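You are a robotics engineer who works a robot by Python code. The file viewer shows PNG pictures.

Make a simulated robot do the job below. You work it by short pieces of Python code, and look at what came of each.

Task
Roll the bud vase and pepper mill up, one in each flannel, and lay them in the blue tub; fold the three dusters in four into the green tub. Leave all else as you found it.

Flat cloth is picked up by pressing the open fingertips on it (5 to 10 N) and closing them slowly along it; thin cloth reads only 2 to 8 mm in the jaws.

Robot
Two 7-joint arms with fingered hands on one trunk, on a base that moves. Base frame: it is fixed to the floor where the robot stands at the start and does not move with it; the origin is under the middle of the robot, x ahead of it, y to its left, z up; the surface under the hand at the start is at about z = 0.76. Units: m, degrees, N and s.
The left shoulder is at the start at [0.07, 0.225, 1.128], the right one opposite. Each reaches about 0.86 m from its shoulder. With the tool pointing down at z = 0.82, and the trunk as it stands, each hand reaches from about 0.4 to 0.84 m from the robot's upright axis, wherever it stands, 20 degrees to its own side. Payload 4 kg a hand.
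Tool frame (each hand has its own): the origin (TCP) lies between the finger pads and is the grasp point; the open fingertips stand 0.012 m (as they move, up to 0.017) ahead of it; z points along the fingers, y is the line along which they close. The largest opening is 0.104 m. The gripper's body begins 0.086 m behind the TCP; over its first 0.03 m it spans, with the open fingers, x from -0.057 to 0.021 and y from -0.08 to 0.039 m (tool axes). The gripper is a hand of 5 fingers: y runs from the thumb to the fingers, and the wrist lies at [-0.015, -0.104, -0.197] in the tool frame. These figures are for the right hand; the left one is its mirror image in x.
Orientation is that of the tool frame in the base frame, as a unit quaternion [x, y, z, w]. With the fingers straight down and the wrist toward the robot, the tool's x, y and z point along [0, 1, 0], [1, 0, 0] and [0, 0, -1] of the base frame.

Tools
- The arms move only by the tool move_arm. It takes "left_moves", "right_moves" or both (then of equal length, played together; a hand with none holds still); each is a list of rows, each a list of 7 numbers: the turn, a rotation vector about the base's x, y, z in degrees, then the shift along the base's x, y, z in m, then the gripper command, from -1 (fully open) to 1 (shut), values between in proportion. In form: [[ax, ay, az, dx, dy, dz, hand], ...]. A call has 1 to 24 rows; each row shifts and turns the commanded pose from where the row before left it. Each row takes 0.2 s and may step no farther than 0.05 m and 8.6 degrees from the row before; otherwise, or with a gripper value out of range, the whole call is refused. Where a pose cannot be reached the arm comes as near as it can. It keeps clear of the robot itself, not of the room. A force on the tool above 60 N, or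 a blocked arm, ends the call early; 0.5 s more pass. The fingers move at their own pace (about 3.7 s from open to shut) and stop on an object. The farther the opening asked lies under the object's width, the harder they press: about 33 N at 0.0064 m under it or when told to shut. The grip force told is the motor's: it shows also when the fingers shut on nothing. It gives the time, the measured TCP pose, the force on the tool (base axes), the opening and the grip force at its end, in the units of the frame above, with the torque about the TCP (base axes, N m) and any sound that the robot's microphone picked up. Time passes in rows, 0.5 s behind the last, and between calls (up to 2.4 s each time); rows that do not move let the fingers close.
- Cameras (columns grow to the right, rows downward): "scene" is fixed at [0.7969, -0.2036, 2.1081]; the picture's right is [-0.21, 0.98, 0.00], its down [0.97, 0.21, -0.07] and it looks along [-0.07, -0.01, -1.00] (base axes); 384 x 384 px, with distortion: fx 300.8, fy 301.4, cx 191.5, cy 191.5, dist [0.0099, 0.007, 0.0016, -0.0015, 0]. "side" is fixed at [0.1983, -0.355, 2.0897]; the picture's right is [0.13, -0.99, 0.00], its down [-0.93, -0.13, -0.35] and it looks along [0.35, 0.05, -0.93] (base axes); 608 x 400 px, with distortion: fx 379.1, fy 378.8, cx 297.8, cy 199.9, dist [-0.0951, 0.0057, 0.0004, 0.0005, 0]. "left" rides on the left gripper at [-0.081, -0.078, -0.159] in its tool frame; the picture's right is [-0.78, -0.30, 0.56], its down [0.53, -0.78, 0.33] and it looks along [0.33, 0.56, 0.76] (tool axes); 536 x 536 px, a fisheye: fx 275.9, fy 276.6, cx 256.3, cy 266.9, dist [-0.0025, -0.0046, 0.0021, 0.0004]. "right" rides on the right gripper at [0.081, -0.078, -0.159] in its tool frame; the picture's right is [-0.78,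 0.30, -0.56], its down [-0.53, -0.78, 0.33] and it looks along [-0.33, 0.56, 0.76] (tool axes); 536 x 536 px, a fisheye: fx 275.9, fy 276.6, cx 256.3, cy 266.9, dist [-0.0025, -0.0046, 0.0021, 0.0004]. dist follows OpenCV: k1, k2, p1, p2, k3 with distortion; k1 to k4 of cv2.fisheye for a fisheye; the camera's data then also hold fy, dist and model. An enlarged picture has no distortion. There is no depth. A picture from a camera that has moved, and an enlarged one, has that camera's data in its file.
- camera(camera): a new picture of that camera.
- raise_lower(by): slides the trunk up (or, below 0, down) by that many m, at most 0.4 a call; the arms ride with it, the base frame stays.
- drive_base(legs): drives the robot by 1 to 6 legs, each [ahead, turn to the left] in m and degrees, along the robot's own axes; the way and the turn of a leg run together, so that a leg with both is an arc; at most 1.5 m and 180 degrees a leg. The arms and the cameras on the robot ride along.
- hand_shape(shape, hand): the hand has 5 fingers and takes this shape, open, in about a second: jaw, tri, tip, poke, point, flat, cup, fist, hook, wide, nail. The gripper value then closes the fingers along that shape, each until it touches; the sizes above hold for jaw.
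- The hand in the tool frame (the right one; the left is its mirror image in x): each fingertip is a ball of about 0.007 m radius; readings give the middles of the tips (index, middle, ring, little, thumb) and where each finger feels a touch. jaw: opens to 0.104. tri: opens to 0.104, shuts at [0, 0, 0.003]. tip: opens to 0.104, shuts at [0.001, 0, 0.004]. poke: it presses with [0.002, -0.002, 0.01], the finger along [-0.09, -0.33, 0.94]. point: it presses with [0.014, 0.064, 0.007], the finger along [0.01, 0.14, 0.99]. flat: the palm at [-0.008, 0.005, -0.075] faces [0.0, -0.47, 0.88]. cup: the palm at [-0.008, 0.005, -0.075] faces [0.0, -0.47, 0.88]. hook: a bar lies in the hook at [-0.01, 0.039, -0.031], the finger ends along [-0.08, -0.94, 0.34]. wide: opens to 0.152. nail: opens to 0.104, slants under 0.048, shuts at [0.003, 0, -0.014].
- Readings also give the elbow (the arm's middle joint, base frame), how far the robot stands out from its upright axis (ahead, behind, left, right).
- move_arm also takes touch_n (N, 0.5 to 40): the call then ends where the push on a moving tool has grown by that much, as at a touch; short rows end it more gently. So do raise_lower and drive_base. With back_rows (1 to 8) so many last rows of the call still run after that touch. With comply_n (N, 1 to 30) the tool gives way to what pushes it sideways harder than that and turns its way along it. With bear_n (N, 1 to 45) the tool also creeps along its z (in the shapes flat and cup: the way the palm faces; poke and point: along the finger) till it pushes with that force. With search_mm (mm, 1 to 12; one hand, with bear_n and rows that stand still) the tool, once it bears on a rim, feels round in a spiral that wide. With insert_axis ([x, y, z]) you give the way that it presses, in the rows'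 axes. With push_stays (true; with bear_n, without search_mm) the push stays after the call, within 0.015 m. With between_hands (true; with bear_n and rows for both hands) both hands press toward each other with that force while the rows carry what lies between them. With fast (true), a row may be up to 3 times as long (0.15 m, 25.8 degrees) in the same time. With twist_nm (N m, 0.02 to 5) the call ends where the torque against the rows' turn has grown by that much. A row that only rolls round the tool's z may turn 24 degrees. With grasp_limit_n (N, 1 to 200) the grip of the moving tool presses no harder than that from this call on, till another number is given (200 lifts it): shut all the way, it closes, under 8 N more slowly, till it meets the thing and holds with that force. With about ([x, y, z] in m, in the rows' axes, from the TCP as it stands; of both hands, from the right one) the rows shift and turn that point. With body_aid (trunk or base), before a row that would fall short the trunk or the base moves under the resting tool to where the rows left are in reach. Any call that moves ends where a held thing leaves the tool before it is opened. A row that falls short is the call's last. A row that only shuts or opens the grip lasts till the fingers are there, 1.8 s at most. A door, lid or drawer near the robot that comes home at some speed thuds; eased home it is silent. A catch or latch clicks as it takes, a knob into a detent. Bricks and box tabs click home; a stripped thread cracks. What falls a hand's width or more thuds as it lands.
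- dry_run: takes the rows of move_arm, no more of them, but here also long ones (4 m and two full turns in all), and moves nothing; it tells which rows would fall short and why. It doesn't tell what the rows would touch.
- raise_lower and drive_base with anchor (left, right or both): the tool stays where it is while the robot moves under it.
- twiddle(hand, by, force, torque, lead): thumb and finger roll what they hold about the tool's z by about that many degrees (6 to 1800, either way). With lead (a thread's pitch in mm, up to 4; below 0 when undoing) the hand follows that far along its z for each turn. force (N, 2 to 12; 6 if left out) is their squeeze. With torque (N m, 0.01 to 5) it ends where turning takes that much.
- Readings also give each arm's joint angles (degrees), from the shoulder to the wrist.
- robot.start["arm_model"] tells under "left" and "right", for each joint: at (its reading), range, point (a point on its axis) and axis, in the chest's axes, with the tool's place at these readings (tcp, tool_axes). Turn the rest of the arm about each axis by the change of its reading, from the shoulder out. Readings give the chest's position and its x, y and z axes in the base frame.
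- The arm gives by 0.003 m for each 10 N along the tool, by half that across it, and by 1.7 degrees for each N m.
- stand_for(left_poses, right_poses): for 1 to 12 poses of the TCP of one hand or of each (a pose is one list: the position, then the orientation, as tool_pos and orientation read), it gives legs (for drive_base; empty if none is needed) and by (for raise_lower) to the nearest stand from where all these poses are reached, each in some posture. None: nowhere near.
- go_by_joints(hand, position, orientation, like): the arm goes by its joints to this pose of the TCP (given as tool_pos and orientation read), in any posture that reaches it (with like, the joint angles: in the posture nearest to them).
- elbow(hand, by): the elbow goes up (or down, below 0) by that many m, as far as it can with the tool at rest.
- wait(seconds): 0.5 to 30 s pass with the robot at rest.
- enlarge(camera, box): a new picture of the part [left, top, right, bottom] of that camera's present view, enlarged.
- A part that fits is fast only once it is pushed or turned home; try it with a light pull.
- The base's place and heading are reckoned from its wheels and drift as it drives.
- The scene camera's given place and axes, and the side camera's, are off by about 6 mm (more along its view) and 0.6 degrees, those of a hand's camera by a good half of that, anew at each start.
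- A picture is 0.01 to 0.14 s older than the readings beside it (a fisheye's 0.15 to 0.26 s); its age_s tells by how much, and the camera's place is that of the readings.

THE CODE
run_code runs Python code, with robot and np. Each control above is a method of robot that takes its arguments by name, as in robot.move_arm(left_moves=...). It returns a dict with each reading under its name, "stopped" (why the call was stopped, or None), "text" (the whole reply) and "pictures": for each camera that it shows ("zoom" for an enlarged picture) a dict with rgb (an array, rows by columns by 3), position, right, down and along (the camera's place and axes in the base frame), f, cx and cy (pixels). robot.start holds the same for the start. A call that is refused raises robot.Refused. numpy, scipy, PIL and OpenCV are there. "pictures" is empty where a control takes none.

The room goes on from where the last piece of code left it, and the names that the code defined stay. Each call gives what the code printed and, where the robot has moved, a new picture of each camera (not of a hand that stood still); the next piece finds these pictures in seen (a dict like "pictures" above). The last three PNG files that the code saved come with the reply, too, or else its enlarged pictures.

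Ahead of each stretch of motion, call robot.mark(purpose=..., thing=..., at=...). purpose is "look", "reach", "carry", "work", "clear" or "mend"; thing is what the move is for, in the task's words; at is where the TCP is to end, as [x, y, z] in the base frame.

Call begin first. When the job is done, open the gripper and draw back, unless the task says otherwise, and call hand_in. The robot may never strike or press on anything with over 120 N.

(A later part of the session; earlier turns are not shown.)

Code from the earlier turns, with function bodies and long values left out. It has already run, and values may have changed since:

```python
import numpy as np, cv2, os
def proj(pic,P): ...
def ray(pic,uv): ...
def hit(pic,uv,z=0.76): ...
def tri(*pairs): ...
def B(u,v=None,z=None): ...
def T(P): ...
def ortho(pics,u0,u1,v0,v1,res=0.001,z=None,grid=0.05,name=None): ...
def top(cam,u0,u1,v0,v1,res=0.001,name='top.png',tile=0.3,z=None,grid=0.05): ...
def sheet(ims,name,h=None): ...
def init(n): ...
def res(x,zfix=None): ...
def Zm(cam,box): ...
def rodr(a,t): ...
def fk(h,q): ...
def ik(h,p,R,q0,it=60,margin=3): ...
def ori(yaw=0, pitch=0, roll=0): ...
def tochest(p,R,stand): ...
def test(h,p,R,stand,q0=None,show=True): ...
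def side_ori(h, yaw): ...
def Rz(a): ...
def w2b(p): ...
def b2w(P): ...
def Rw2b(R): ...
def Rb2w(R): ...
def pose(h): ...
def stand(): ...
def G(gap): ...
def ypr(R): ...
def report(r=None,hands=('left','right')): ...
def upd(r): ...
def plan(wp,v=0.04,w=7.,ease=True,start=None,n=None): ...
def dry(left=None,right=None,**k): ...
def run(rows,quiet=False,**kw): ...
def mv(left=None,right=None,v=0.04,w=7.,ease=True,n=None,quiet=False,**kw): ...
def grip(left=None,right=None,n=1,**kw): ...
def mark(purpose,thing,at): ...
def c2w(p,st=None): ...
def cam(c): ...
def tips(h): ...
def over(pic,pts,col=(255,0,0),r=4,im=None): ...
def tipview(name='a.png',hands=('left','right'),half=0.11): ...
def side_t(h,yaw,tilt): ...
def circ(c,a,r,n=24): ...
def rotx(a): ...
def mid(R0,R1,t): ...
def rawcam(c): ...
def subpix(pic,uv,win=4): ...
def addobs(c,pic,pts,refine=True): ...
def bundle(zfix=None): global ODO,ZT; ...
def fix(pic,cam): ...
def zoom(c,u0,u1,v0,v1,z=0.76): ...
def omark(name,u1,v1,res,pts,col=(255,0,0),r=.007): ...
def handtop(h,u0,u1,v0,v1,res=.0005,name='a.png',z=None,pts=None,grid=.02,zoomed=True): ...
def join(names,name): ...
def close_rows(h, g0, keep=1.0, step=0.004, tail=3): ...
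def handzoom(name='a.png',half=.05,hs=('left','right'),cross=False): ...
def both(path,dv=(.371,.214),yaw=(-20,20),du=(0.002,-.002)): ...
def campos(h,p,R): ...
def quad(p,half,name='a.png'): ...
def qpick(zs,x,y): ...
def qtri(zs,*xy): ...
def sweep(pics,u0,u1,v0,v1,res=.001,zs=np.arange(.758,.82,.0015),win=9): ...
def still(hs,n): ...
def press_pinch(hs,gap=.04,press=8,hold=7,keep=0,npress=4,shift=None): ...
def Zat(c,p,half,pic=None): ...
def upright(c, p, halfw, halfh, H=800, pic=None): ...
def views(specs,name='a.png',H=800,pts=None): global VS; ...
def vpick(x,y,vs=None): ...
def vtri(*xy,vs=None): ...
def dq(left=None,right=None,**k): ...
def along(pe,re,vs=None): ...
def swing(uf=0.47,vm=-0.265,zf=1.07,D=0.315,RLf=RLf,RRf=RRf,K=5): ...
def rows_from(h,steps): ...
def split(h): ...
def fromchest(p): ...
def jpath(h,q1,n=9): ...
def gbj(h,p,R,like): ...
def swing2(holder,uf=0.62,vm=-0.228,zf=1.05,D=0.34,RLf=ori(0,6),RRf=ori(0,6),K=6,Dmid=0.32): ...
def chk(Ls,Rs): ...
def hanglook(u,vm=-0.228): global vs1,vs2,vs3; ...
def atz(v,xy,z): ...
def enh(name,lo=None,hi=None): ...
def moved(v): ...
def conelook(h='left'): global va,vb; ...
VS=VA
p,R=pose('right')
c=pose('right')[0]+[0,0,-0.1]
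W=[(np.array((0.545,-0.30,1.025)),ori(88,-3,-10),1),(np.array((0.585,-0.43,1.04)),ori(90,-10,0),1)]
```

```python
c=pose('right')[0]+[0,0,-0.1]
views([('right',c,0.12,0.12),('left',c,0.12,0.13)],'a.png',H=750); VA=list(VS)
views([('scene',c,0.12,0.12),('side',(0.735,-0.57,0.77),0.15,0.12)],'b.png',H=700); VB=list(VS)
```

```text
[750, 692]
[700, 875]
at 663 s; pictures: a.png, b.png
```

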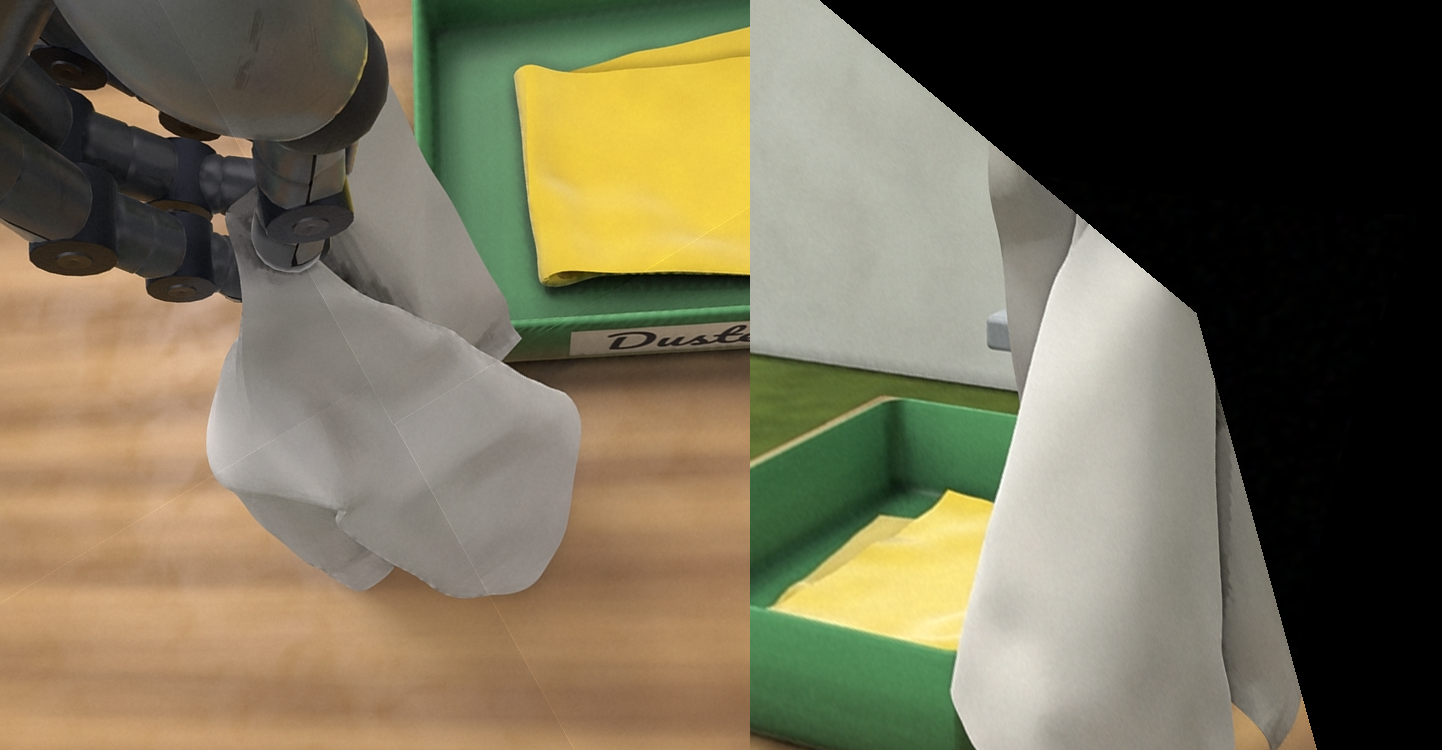

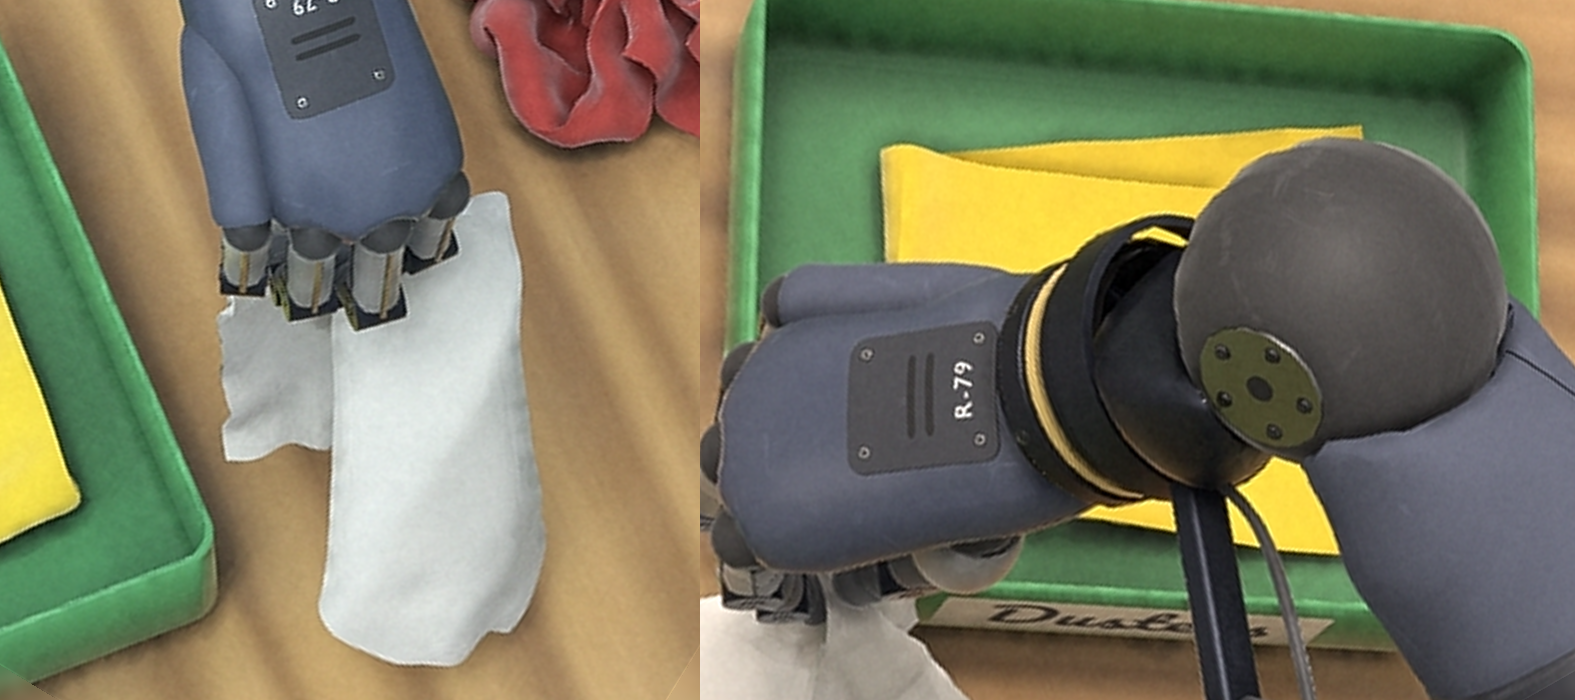

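```python
W=[(np.array((0.615,-0.56,1.05)),ori(90,-17,-8),1),(np.array((0.665,-0.69,1.05)),ori(90,-23,-16),1),(np.array((0.722,-0.762,1.02)),ori(90,-25,-20),1),(np.array((0.728,-0.75,0.985)),ori(90,-25,-20),1)]
W2=[(np.array(p),ori(90,pt,-20),1) for p,pt in [((0.729,-0.735,0.96),-25),((0.73,-0.695,0.93),-24),((0.733,-0.635,0.885),-22),((0.735,-0.59,0.852),-20),((0.735,-0.555,0.825),-20),((0.735,-0.53,0.808),-20),((0.735,-0.507,0.80),-20)]]
if dq(None,W+W2):
    r=mv(right=W,v=0.022)
    c=pose('right')[0]+[0,0,-0.1]
    views([('right',c,0.12,0.12),('scene',c,0.14,0.14)],'a.png',H=700)
```

```text
20 rows: every row is in reach
right p [ 0.7283 -0.7499  0.9844] ypr [ 89.8 -25.4 -20.1] F [ 2.5  1.1 -0.1] gap 0.0031 gf 11.4 q [  82.   34.  -64.   24.   83.  -79. -111.] elb [ 0.37 -0.69  1.2 ]
  > right joints allow a turn about the tool's z of: [220.0, 0.0]
[700, 700]
at 669 s; pictures: scene, right, side, a.png
```

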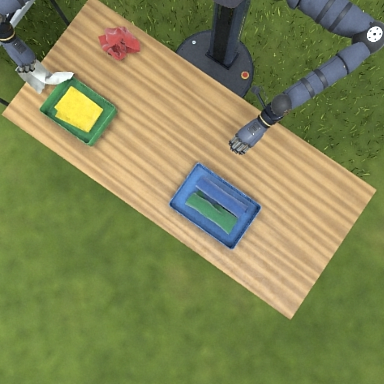

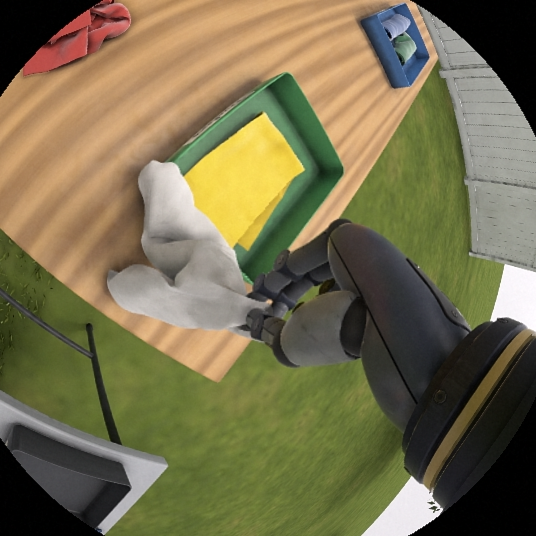

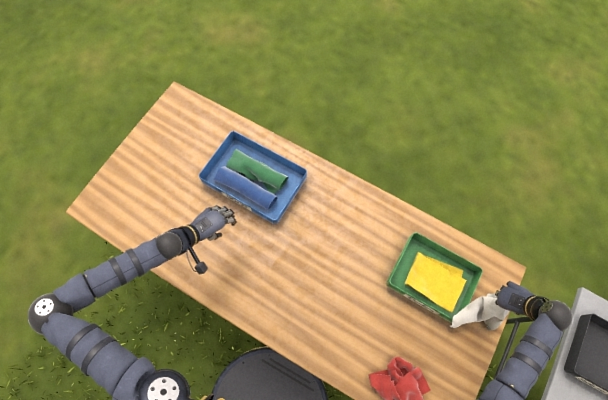

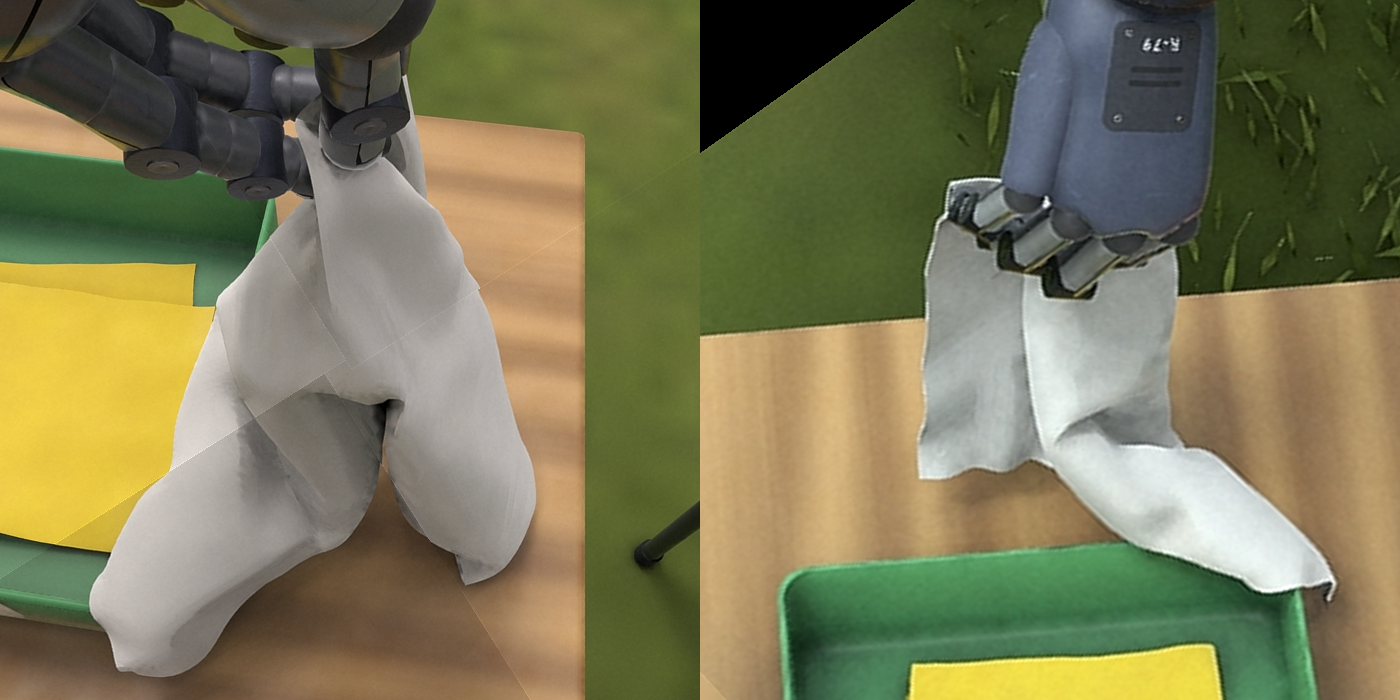

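```python
p=pose('right')[0]
views([('right',p+[-0.02,0,-0.03],0.05,0.05),('side',p+[-0.04,0.02,-0.1],0.12,0.12)],'a.png',H=750)
views([('scene',p+[0.0,0,-0.02],0.07,0.07),('scene',p+[-0.03,0.02,-0.14],0.1,0.1)],'b.png',H=750)
for q in [(0.70,-0.78,1.05),(0.68,-0.79,1.06),(0.72,-0.77,1.04)]:
    print(q,dq(None,[(np.array(q),ori(90,-27,-20),1)]))
```

```text
[750, 750]
[750, 750]
2 rows: every row is in reach
(0.7, -0.78, 1.05) True
4 rows: every row is in reach
(0.68, -0.79, 1.06) True
2 rows: every row is in reach
(0.72, -0.77, 1.04) True
at 669 s; pictures: scene, side, a.png, b.png
```

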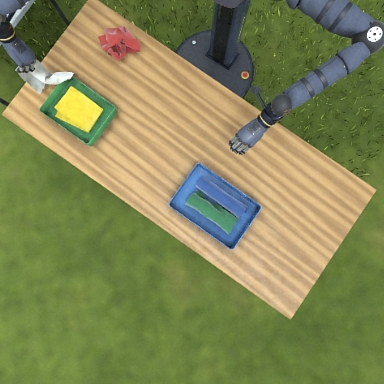

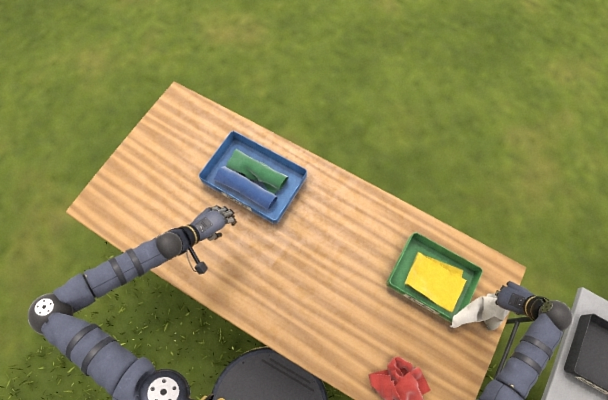

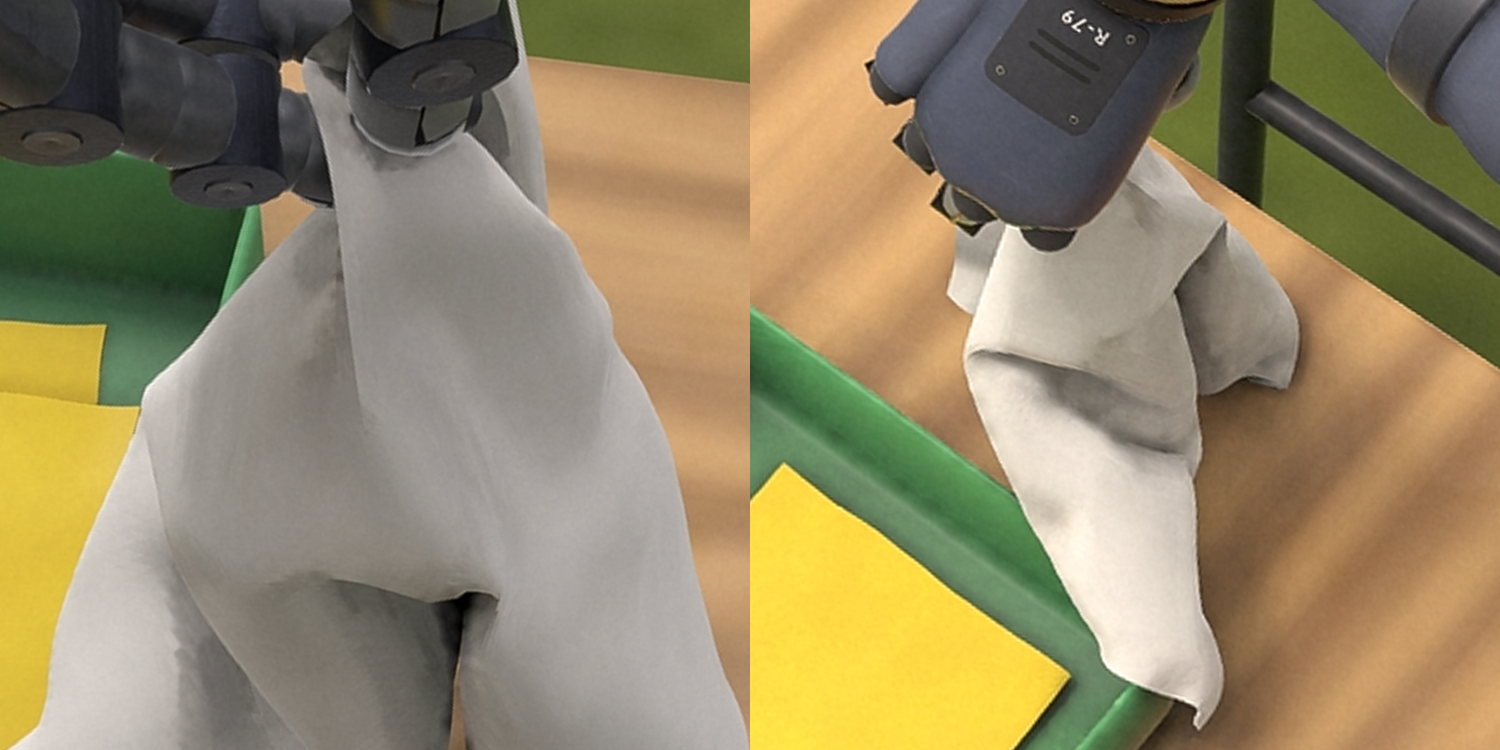

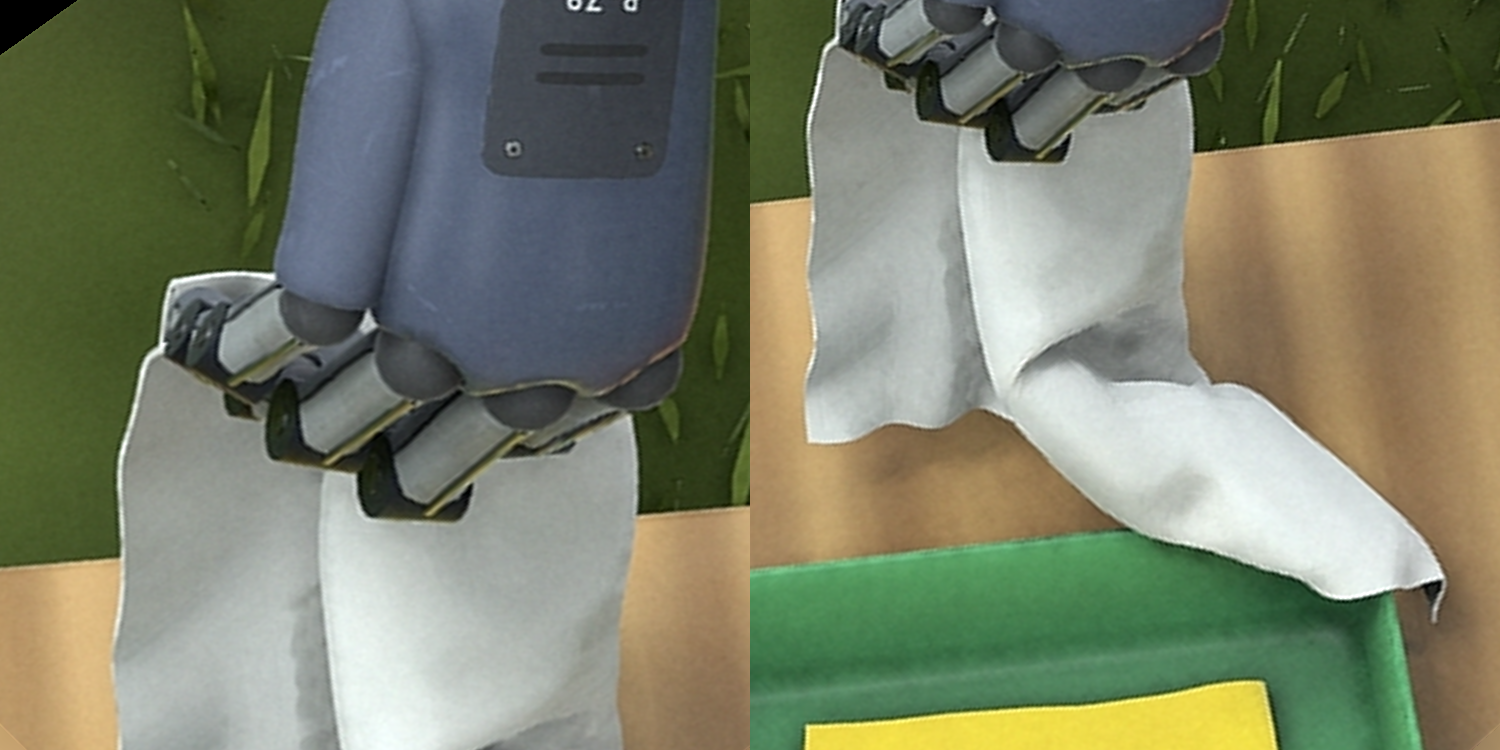

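```python
W=[(np.array((0.70,-0.74,1.07)),ori(90,-24,-18),1),(np.array((0.64,-0.60,1.14)),ori(90,-12,-12),1),(np.array((0.57,-0.44,1.16)),ori(95,3,-8),1),(np.array((0.51,-0.30,1.16)),ori(105,15,-5),1)]
print(dq(None,W))
q=np.array([82,34,-64,24,83,-79,-111.])
for p,R,_ in W:
    q=test('right',p,R,stand(),q)[0]
for yaw in (-130,-150,-165):
  for pos in [(0.55,-0.24,0.98),(0.50,-0.2,0.98)]:
    test('left',np.array(pos),side_t('left',yaw,-10),stand(),np.array([40,19,-42,47,135,-71,-16.]))
```

```text
17 rows: every row is in reach
True
right [ 0.7  -0.74  1.07] err 0.000 mar 28 [ 89.  42. -70.  40.  89. -87. -99.] elbow [ 0.33 -0.43  1.23] wrist [ 0.63 -0.47  1.29]
right [ 0.64 -0.6   1.14] err 0.000 mar 25 [ 95.  46. -75.  66. 105. -90. -71.] elbow [ 0.31 -0.45  1.25] wrist [ 0.59 -0.37  1.35]
right [ 0.57 -0.44  1.16] err 0.000 mar 33 [ 88.  43. -64.  85. 112. -82. -51.] elbow [ 0.32 -0.44  1.23] wrist [ 0.55 -0.26  1.35]
right [ 0.51 -0.3   1.16] err 0.000 mar 37 [ 79.  29. -55.  90. 112. -78. -44.] elbow [ 0.36 -0.37  1.18] wrist [ 0.53 -0.16  1.32]
left [ 0.55 -0.24  0.98] err 0.000 mar 24 [ 39.  11. -17.  47. 117. -91.  -1.] elbow [0.29 0.28 0.99] wrist [0.59 0.26 0.93]
left [ 0.5  -0.2   0.98] err 0.000 mar 25 [ 29.  18. -15.  63. 121. -90.   4.] elbow [0.24 0.32 0.96] wrist [0.55 0.31 0.93]
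left [ 0.55 -0.24  0.98] err 0.034 mar 6 [  54.    7.  -29.   22.  120. -109.   -8.] elbow [0.35 0.25 1.05] wrist [0.64 0.24 0.95]
left [ 0.5  -0.2   0.98] err 0.000 mar 5 [  47.   14.  -31.   35.  126. -110.   -5.] elbow [0.32 0.29 1.02] wrist [0.62 0.28 0.93]
left [ 0.55 -0.24  0.98] err 0.102 mar 7 [  58.    7.  -44.   22.  129. -108.   -8.] elbow [0.36 0.25 1.06] wrist [0.65 0.22 0.97]
left [ 0.5  -0.2   0.98] err 0.084 mar 3 [  56.   10.  -46.   23.  129. -112.  -11.] elbow [0.35 0.27 1.06] wrist [0.64 0.25 0.95]
at 669 s; pictures: scene, side
```

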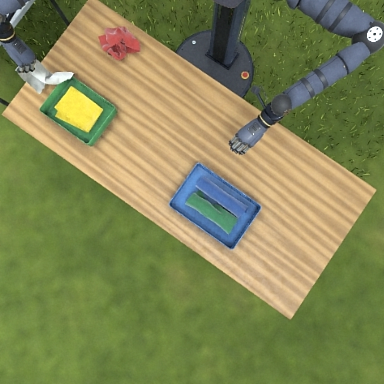

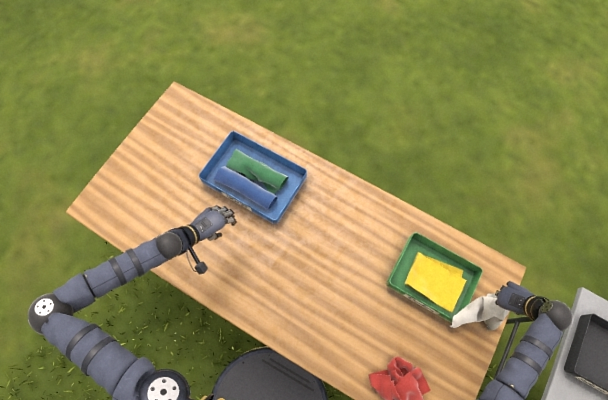

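```python
W=[(np.array((0.71,-0.755,1.06)),ori(90,-25,-19),1),(np.array((0.66,-0.65,1.14)),ori(90,-15,-14),1),(np.array((0.58,-0.47,1.17)),ori(95,0,-10),1),(np.array((0.50,-0.29,1.16)),ori(105,12,-8),1)]
pL,RL=pose('left'); RLf=side_t('left',-105,5)
Lw=[(pL+(np.array((0.50,-0.02,0.96))-pL)*t,mid(RL,RLf,t),G(0.032)) for t in (0.1,0.35,0.7,1.0)]
if dq(Lw,W):
    mark('mend','white duster',W[-1][0])
    r=mv(left=Lw,right=W,v=0.028,w=6)
```

```text
17 rows: every row is in reach
left p [ 0.4995 -0.0202  0.9609] ypr [-14.9   0.4 -85. ] F [-4.8  2.6  1.3] gap 0.0321 gf 0.1 q [ 29.  59. -48.  72. 164. -65. -24.] elb [0.16 0.2  1.08]
right p [ 0.5    -0.2901  1.161 ] ypr [105.2  12.3  -8.1] F [ 0.7  0.2 -0.9] gap 0.0011 gf 11.6 q [ 80.  29. -57.  94. 108. -75. -41.] elb [ 0.38 -0.67  1.19]
  > left joints allow a turn about the tool's z of: [60.0, -130.0]
  > right joints allow a turn about the tool's z of: [230.0, -130.0]
at 674 s; pictures: scene, right, left, side
```

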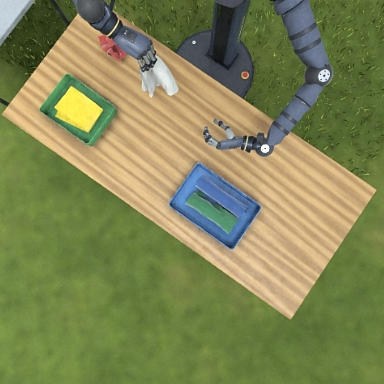

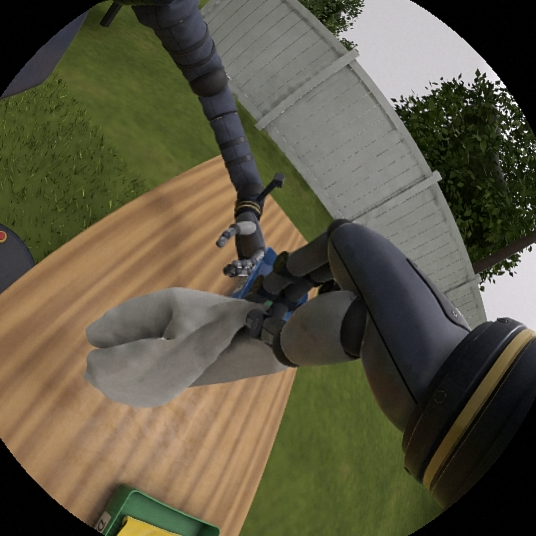

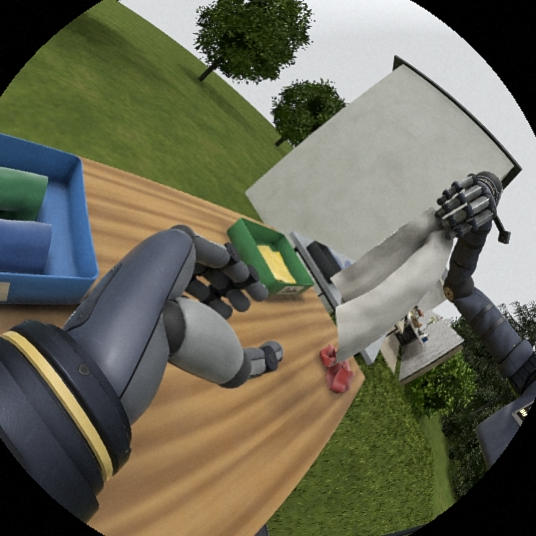

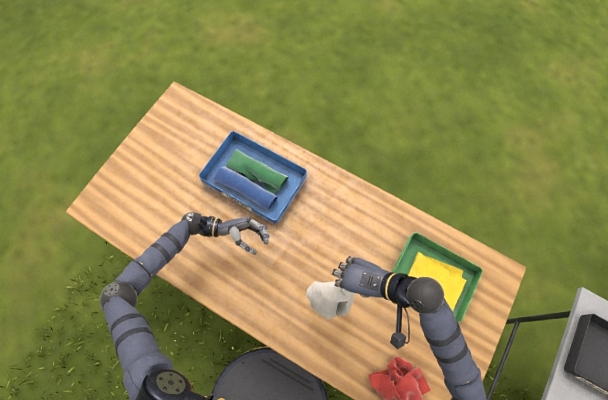

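```python
c=pose('right')[0]+[0,0,-0.16]
views([('left',c,0.15,0.19),('right',c,0.15,0.15)],'a.png',H=850); VS1=list(VS)
views([('side',c,0.15,0.15),('scene',c,0.15,0.15)],'b.png',H=750); VS2=list(VS)
```

```text
[671, 850]
[750, 750]
at 677 s; pictures: a.png, b.png
```

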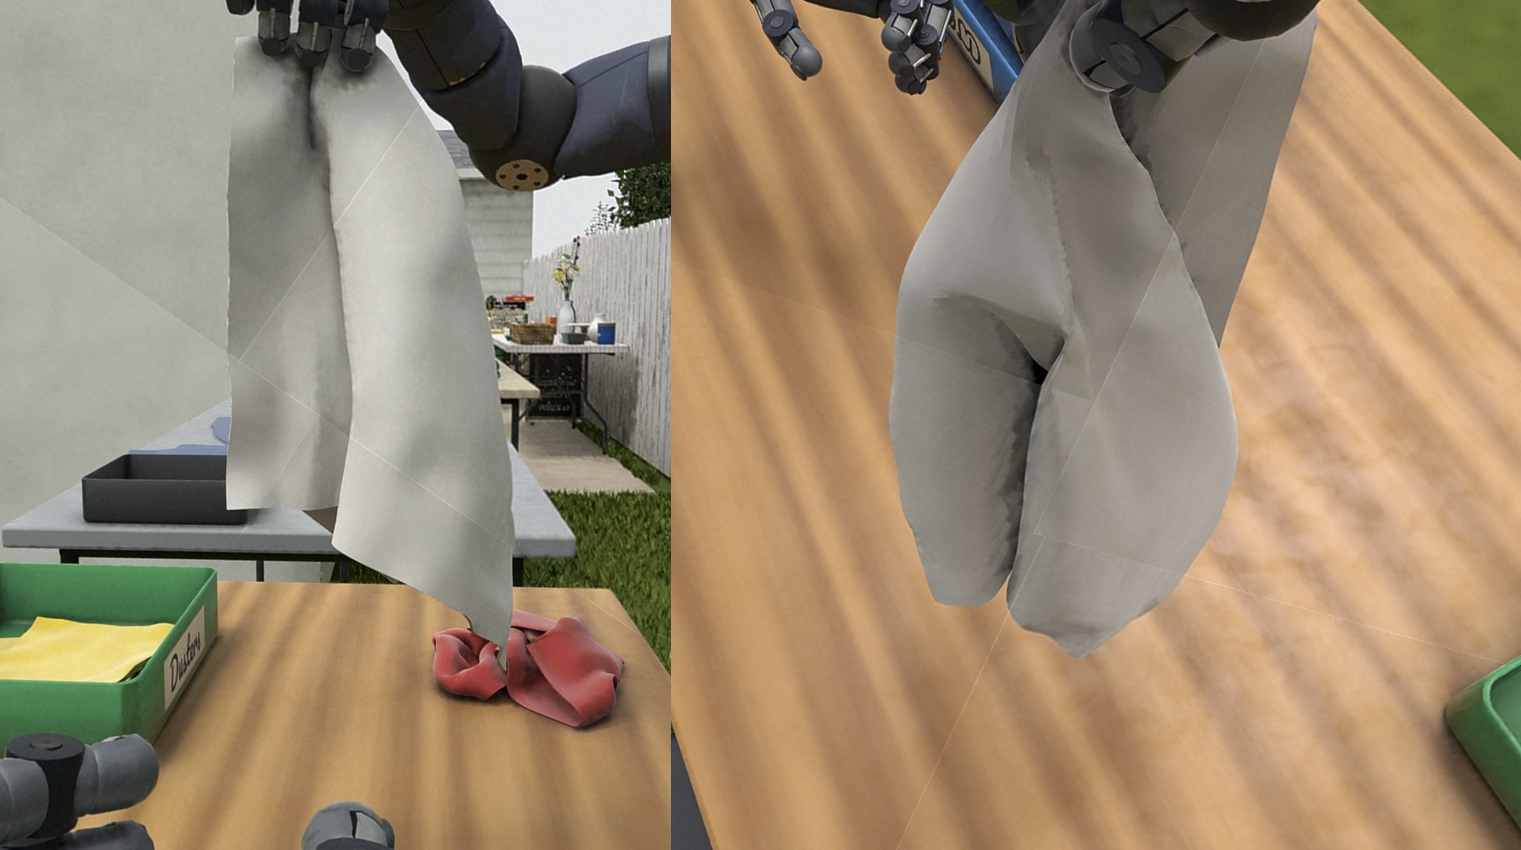

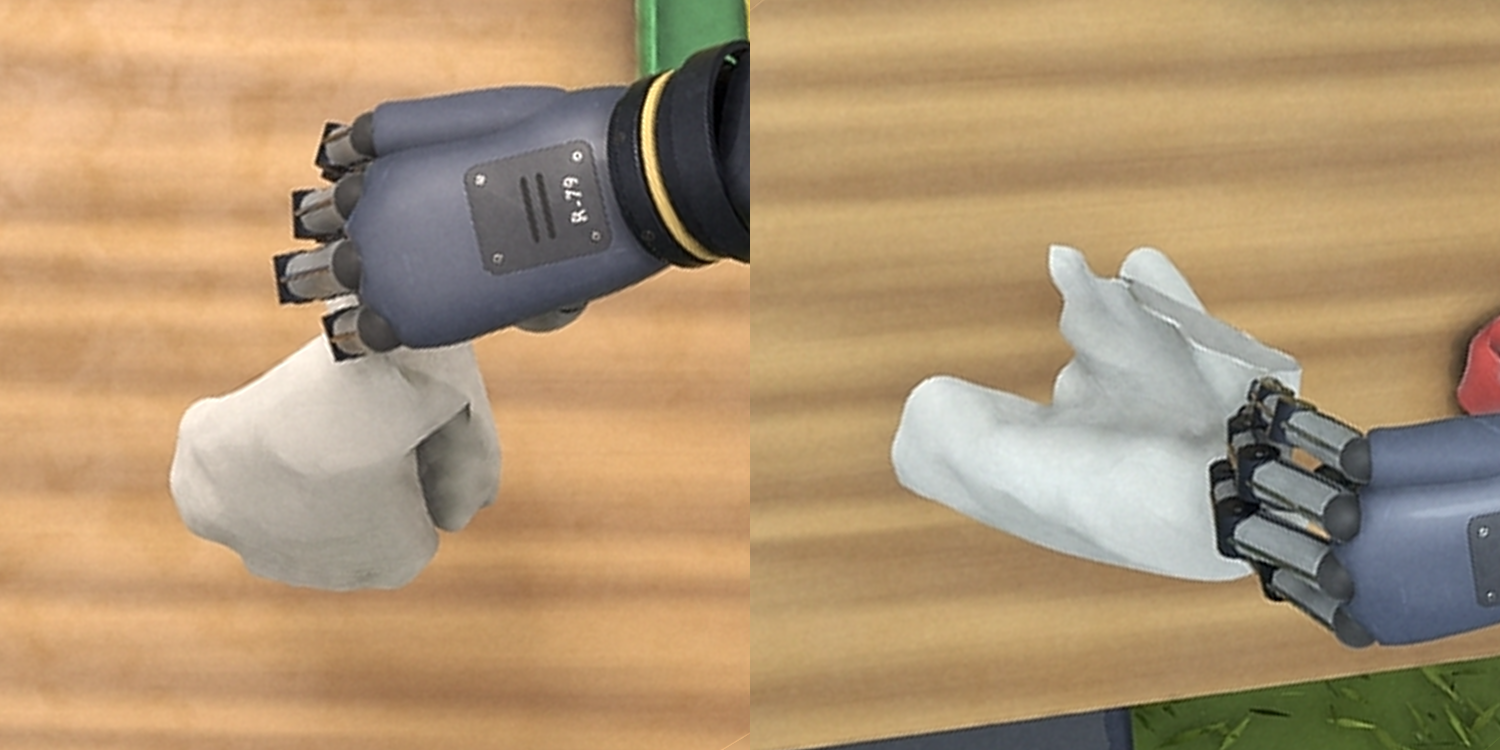

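```python
V2=[VS1[0],VS2[1]]
p3=vtri((227,508),(671+1053-750,246),vs=V2)
views([('left',p3+[-0.03,0,0.0],0.07,0.07),('scene',p3+[-0.03,-0.02,0],0.07,0.07)],'a.png',H=750); VA=list(VS)
views([('right',p3+[-0.03,-0.02,0.0],0.09,0.09),('left',p3+[-0.09,0.0,-0.06],0.07,0.07)],'b.png',H=750); VB=list(VS)
```

```text
[ 0.5463 -0.2723  0.9658] [0.0004 0.0004]
[750, 750]
[750, 750]
at 677 s; pictures: a.png, b.png
```

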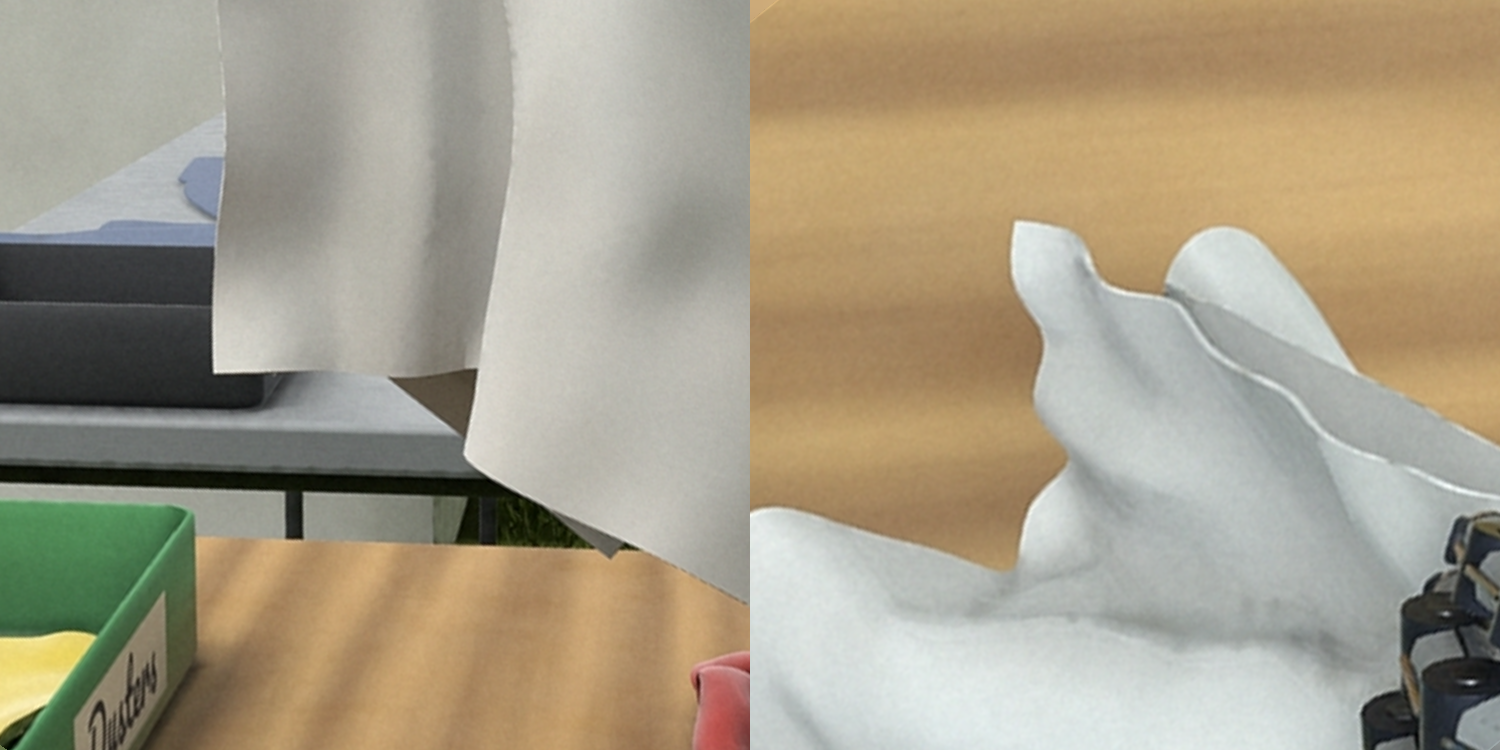

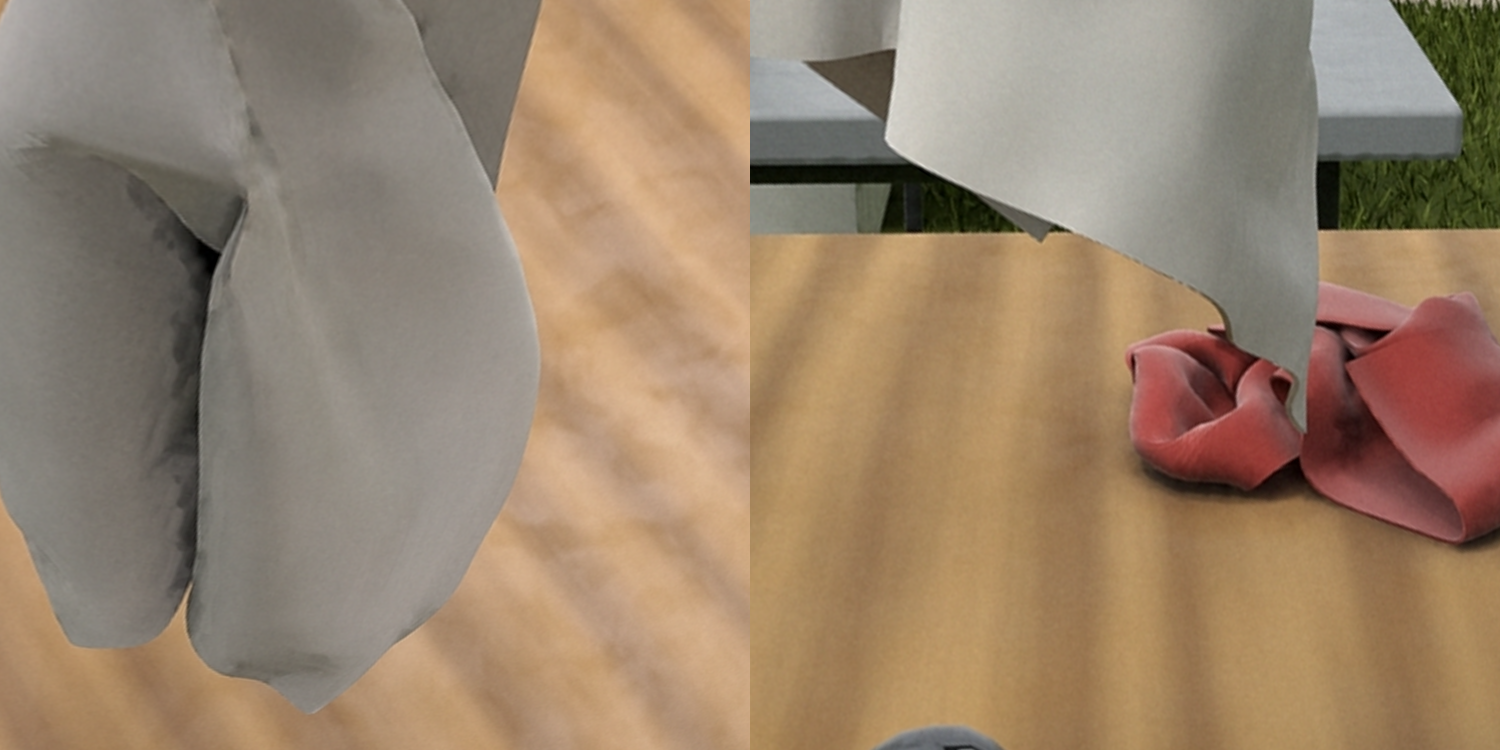

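```python
VS=VA
along([(270,373),(330,373),(400,377)],[(1016,221),(1012,260),(1020,300),(1043,340),(1034,400),(1050,440),(1068,465)])
q=np.array([80,29,-57,94,108,-75,-41.])
for yaw,pt in [(130,5),(155,0),(165,0),(165,-10)]:
    test('right',np.array((0.51,-0.29,1.15)),ori(yaw,pt,-8),stand(),q)
W=[(np.array((0.505,-0.29,1.155)),ori(135,5,-8),1),(np.array((0.51,-0.29,1.15)),ori(165,-2,-8),1)]
print(dq(None,W), campos('right',W[-1][0],W[-1][1]))
```

```text
(270, 373) [ 0.5358 -0.2711  0.9658] [0.0001 0.0001]
(330, 373) [ 0.5253 -0.2758  0.965 ] [0.0001 0.0001]
(400, 377) [ 0.5119 -0.2751  0.9648] [0. 0.]
right [ 0.51 -0.29  1.15] err 0.000 mar 25 [ 87.  20. -65.  77. 119. -90. -68.] elbow [ 0.39 -0.32  1.22] wrist [ 0.57 -0.1   1.34]
right [ 0.51 -0.29  1.15] err 0.000 mar 13 [  95.   13.  -76.   65.  127. -102.  -93.] elbow [ 0.39 -0.28  1.26] wrist [ 0.59 -0.06  1.35]
right [ 0.51 -0.29  1.15] err 0.000 mar 7 [  97.   10.  -79.   60.  129. -108. -103.] elbow [ 0.4  -0.26  1.27] wrist [ 0.6  -0.04  1.35]
right [ 0.51 -0.29  1.15] err 0.000 mar 13 [ 100.   12.  -82.   69.  125. -102. -102.] elbow [ 0.39 -0.28  1.29] wrist [ 0.56 -0.03  1.36]
11 rows: every row is in reach
True [ 0.5539 -0.4077  1.2988]
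at 677 s; pictures: scene, side
```

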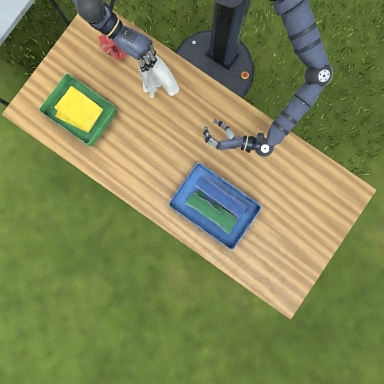

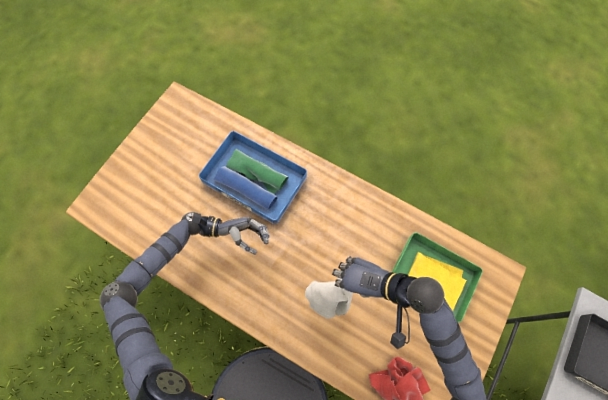

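```python
import io,contextlib
def camfore(h,p,R,q0):
    b=io.StringIO()
    with contextlib.redirect_stdout(b): res=test(h,np.array(p),R,stand(),q0)
    s=b.getvalue()
    import re
    el=np.array([float(x) for x in re.search(r'elbow \[(.*?)\]',s).group(1).split()]); wr=np.array([float(x) for x in re.search(r'wrist \[(.*?)\]',s).group(1).split()])
    sx=1 if h=='right' else -1
    w=np.array(p)+R@np.array([-0.015*sx,-0.104,-0.197])
    a=np.radians(1.9); Rz=np.array([[np.cos(a),-np.sin(a),0],[np.sin(a),np.cos(a),0],[0,0,1]])
    e=w+Rz@(el-wr)
    c=campos(h,np.array(p),R); d=(e-w)/np.linalg.norm(e-w); t=np.clip((c-w)@d,0,0.3)
    return round(float(np.linalg.norm(c-w-t*d)),3),res[0].round(),round(float(res[1]),3)
print('now',camfore('right',*pose('right'),q))
for yaw,pt,ro in [(135,5,-8),(135,-10,-8),(145,-10,-8),(145,-20,-8),(145,-10,-20),(145,-10,5),(155,-20,-8)]:
    print(yaw,pt,ro,camfore('right',(0.49,-0.29,1.14),ori(yaw,pt,ro),q))
for yaw,t in [(-120,0),(-130,0),(-130,-20),(-140,-20)]:
    print(yaw,t,camfore('left',(0.505,-0.26,0.965),side_t('left',yaw,t),np.array([40,19,-42,47,135,-71,-16.])))
```

```text
now (0.091, array([ 79.,  29., -56.,  95., 108., -76., -41.]), 0.0)
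135 5 -8 (0.049, array([ 86.,  21., -66.,  81., 121., -91., -70.]), 0.0)
135 -10 -8 (0.055, array([ 95.,  20., -76.,  86., 116., -89., -67.]), 0.0)
145 -10 -8 (0.043, array([ 96.,  18., -77.,  82., 119., -92., -77.]), 0.0)
145 -20 -8 (0.049, array([101.,  17., -82.,  87., 115., -90., -74.]), 0.0)
145 -10 -20 (0.05, array([ 91.,  24., -71.,  92., 114., -85., -81.]), 0.0)
145 -10 5 (0.031, array([ 100.,   11.,  -84.,   71.,  125., -100.,  -75.]), 0.0)
155 -20 -8 (0.041, array([102.,  17., -83.,  85., 117., -92., -85.]), 0.0)
-120 0 (0.106, array([ 23.,  18., -19.,  77., 112., -72.,   4.]), 0.0)
-130 0 (0.106, array([ 31.,  17., -23.,  66., 115., -82.,   1.]), 0.0)
-130 -20 (0.106, array([ 28.,   8., -14.,  55., 120., -89.,   3.]), 0.0)
-140 -20 (0.105, array([ 37.,   7., -20.,  41., 122., -99.,  -0.]), 0.0)
at 677 s; pictures: none, as the robot has not moved
```

```python
print(camfore('right',(0.48,-0.27,1.15),ori(128,-2,-12),q))
Rg=side_t('left',-130,-15)
Lw=[(np.array((0.545,-0.10,0.95)),side_t('left',-118,-6),G(0.028)),(np.array((0.553,-0.19,0.952)),Rg,G(0.028))]
W=[(np.array((0.49,-0.28,1.155)),ori(118,4,-10),1),(np.array((0.48,-0.27,1.15)),ori(128,-2,-12),1)]
if dq(Lw,W):
    mark('mend','white duster',(0.50,-0.25,0.972))
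    r=mv(left=Lw,right=W,v=0.028,w=4)
```

```text
(0.067, array([ 90.,  22., -68.,  90., 113., -83., -59.]), 0.0)
7 rows: every row is in reach
left p [ 0.5534 -0.1908  0.9512] ypr [ -39.8   -0.3 -105.1] F [-4.7  3.   0.3] gap 0.0286 gf 0.0 q [ 47.  15. -38.  25. 140. -97. -13.] elb [ 0.31 -0.    1.02]
right p [ 0.4797 -0.2704  1.1498] ypr [128.   -2.2 -11.9] F [ 0.5 -0.8 -1. ] gap 0.0011 gf 11.0 q [ 85.  19. -61.  90. 108. -88. -57.] elb [ 0.4  -0.62  1.21]
  > left joints allow a turn about the tool's z of: [10.0, -70.0]
  > right joints allow a turn about the tool's z of: [230.0, -120.0]
at 679 s; pictures: scene, right, left, side
```

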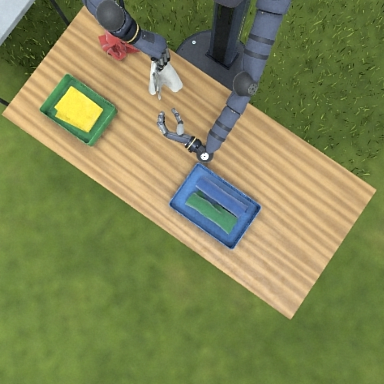

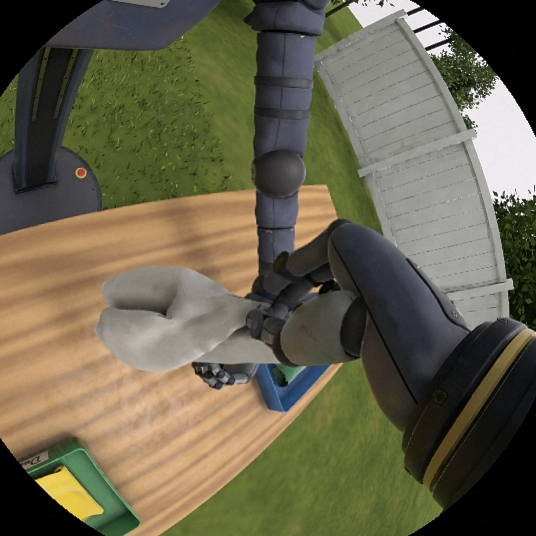

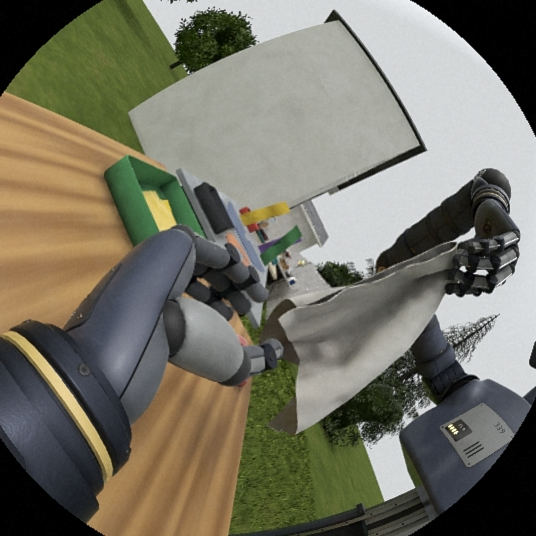

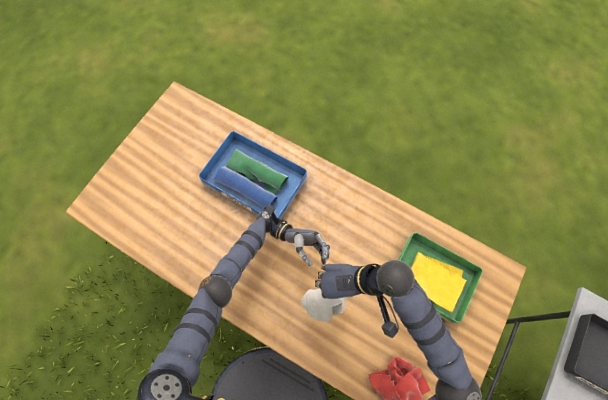

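```python
p3=np.array((0.515,-0.24,0.957))
views([('left',p3+[-0.01,-0.01,0.01],0.07,0.07),('scene',p3+[-0.01,-0.01,0],0.07,0.07)],'a.png',H=750); VA=list(VS)
views([('side',p3+[-0.01,-0.01,0.0],0.09,0.09)],'b.png',H=600); VB=list(VS)
```

```text
[750, 750]
[600]
at 679 s; pictures: a.png, b.png
```

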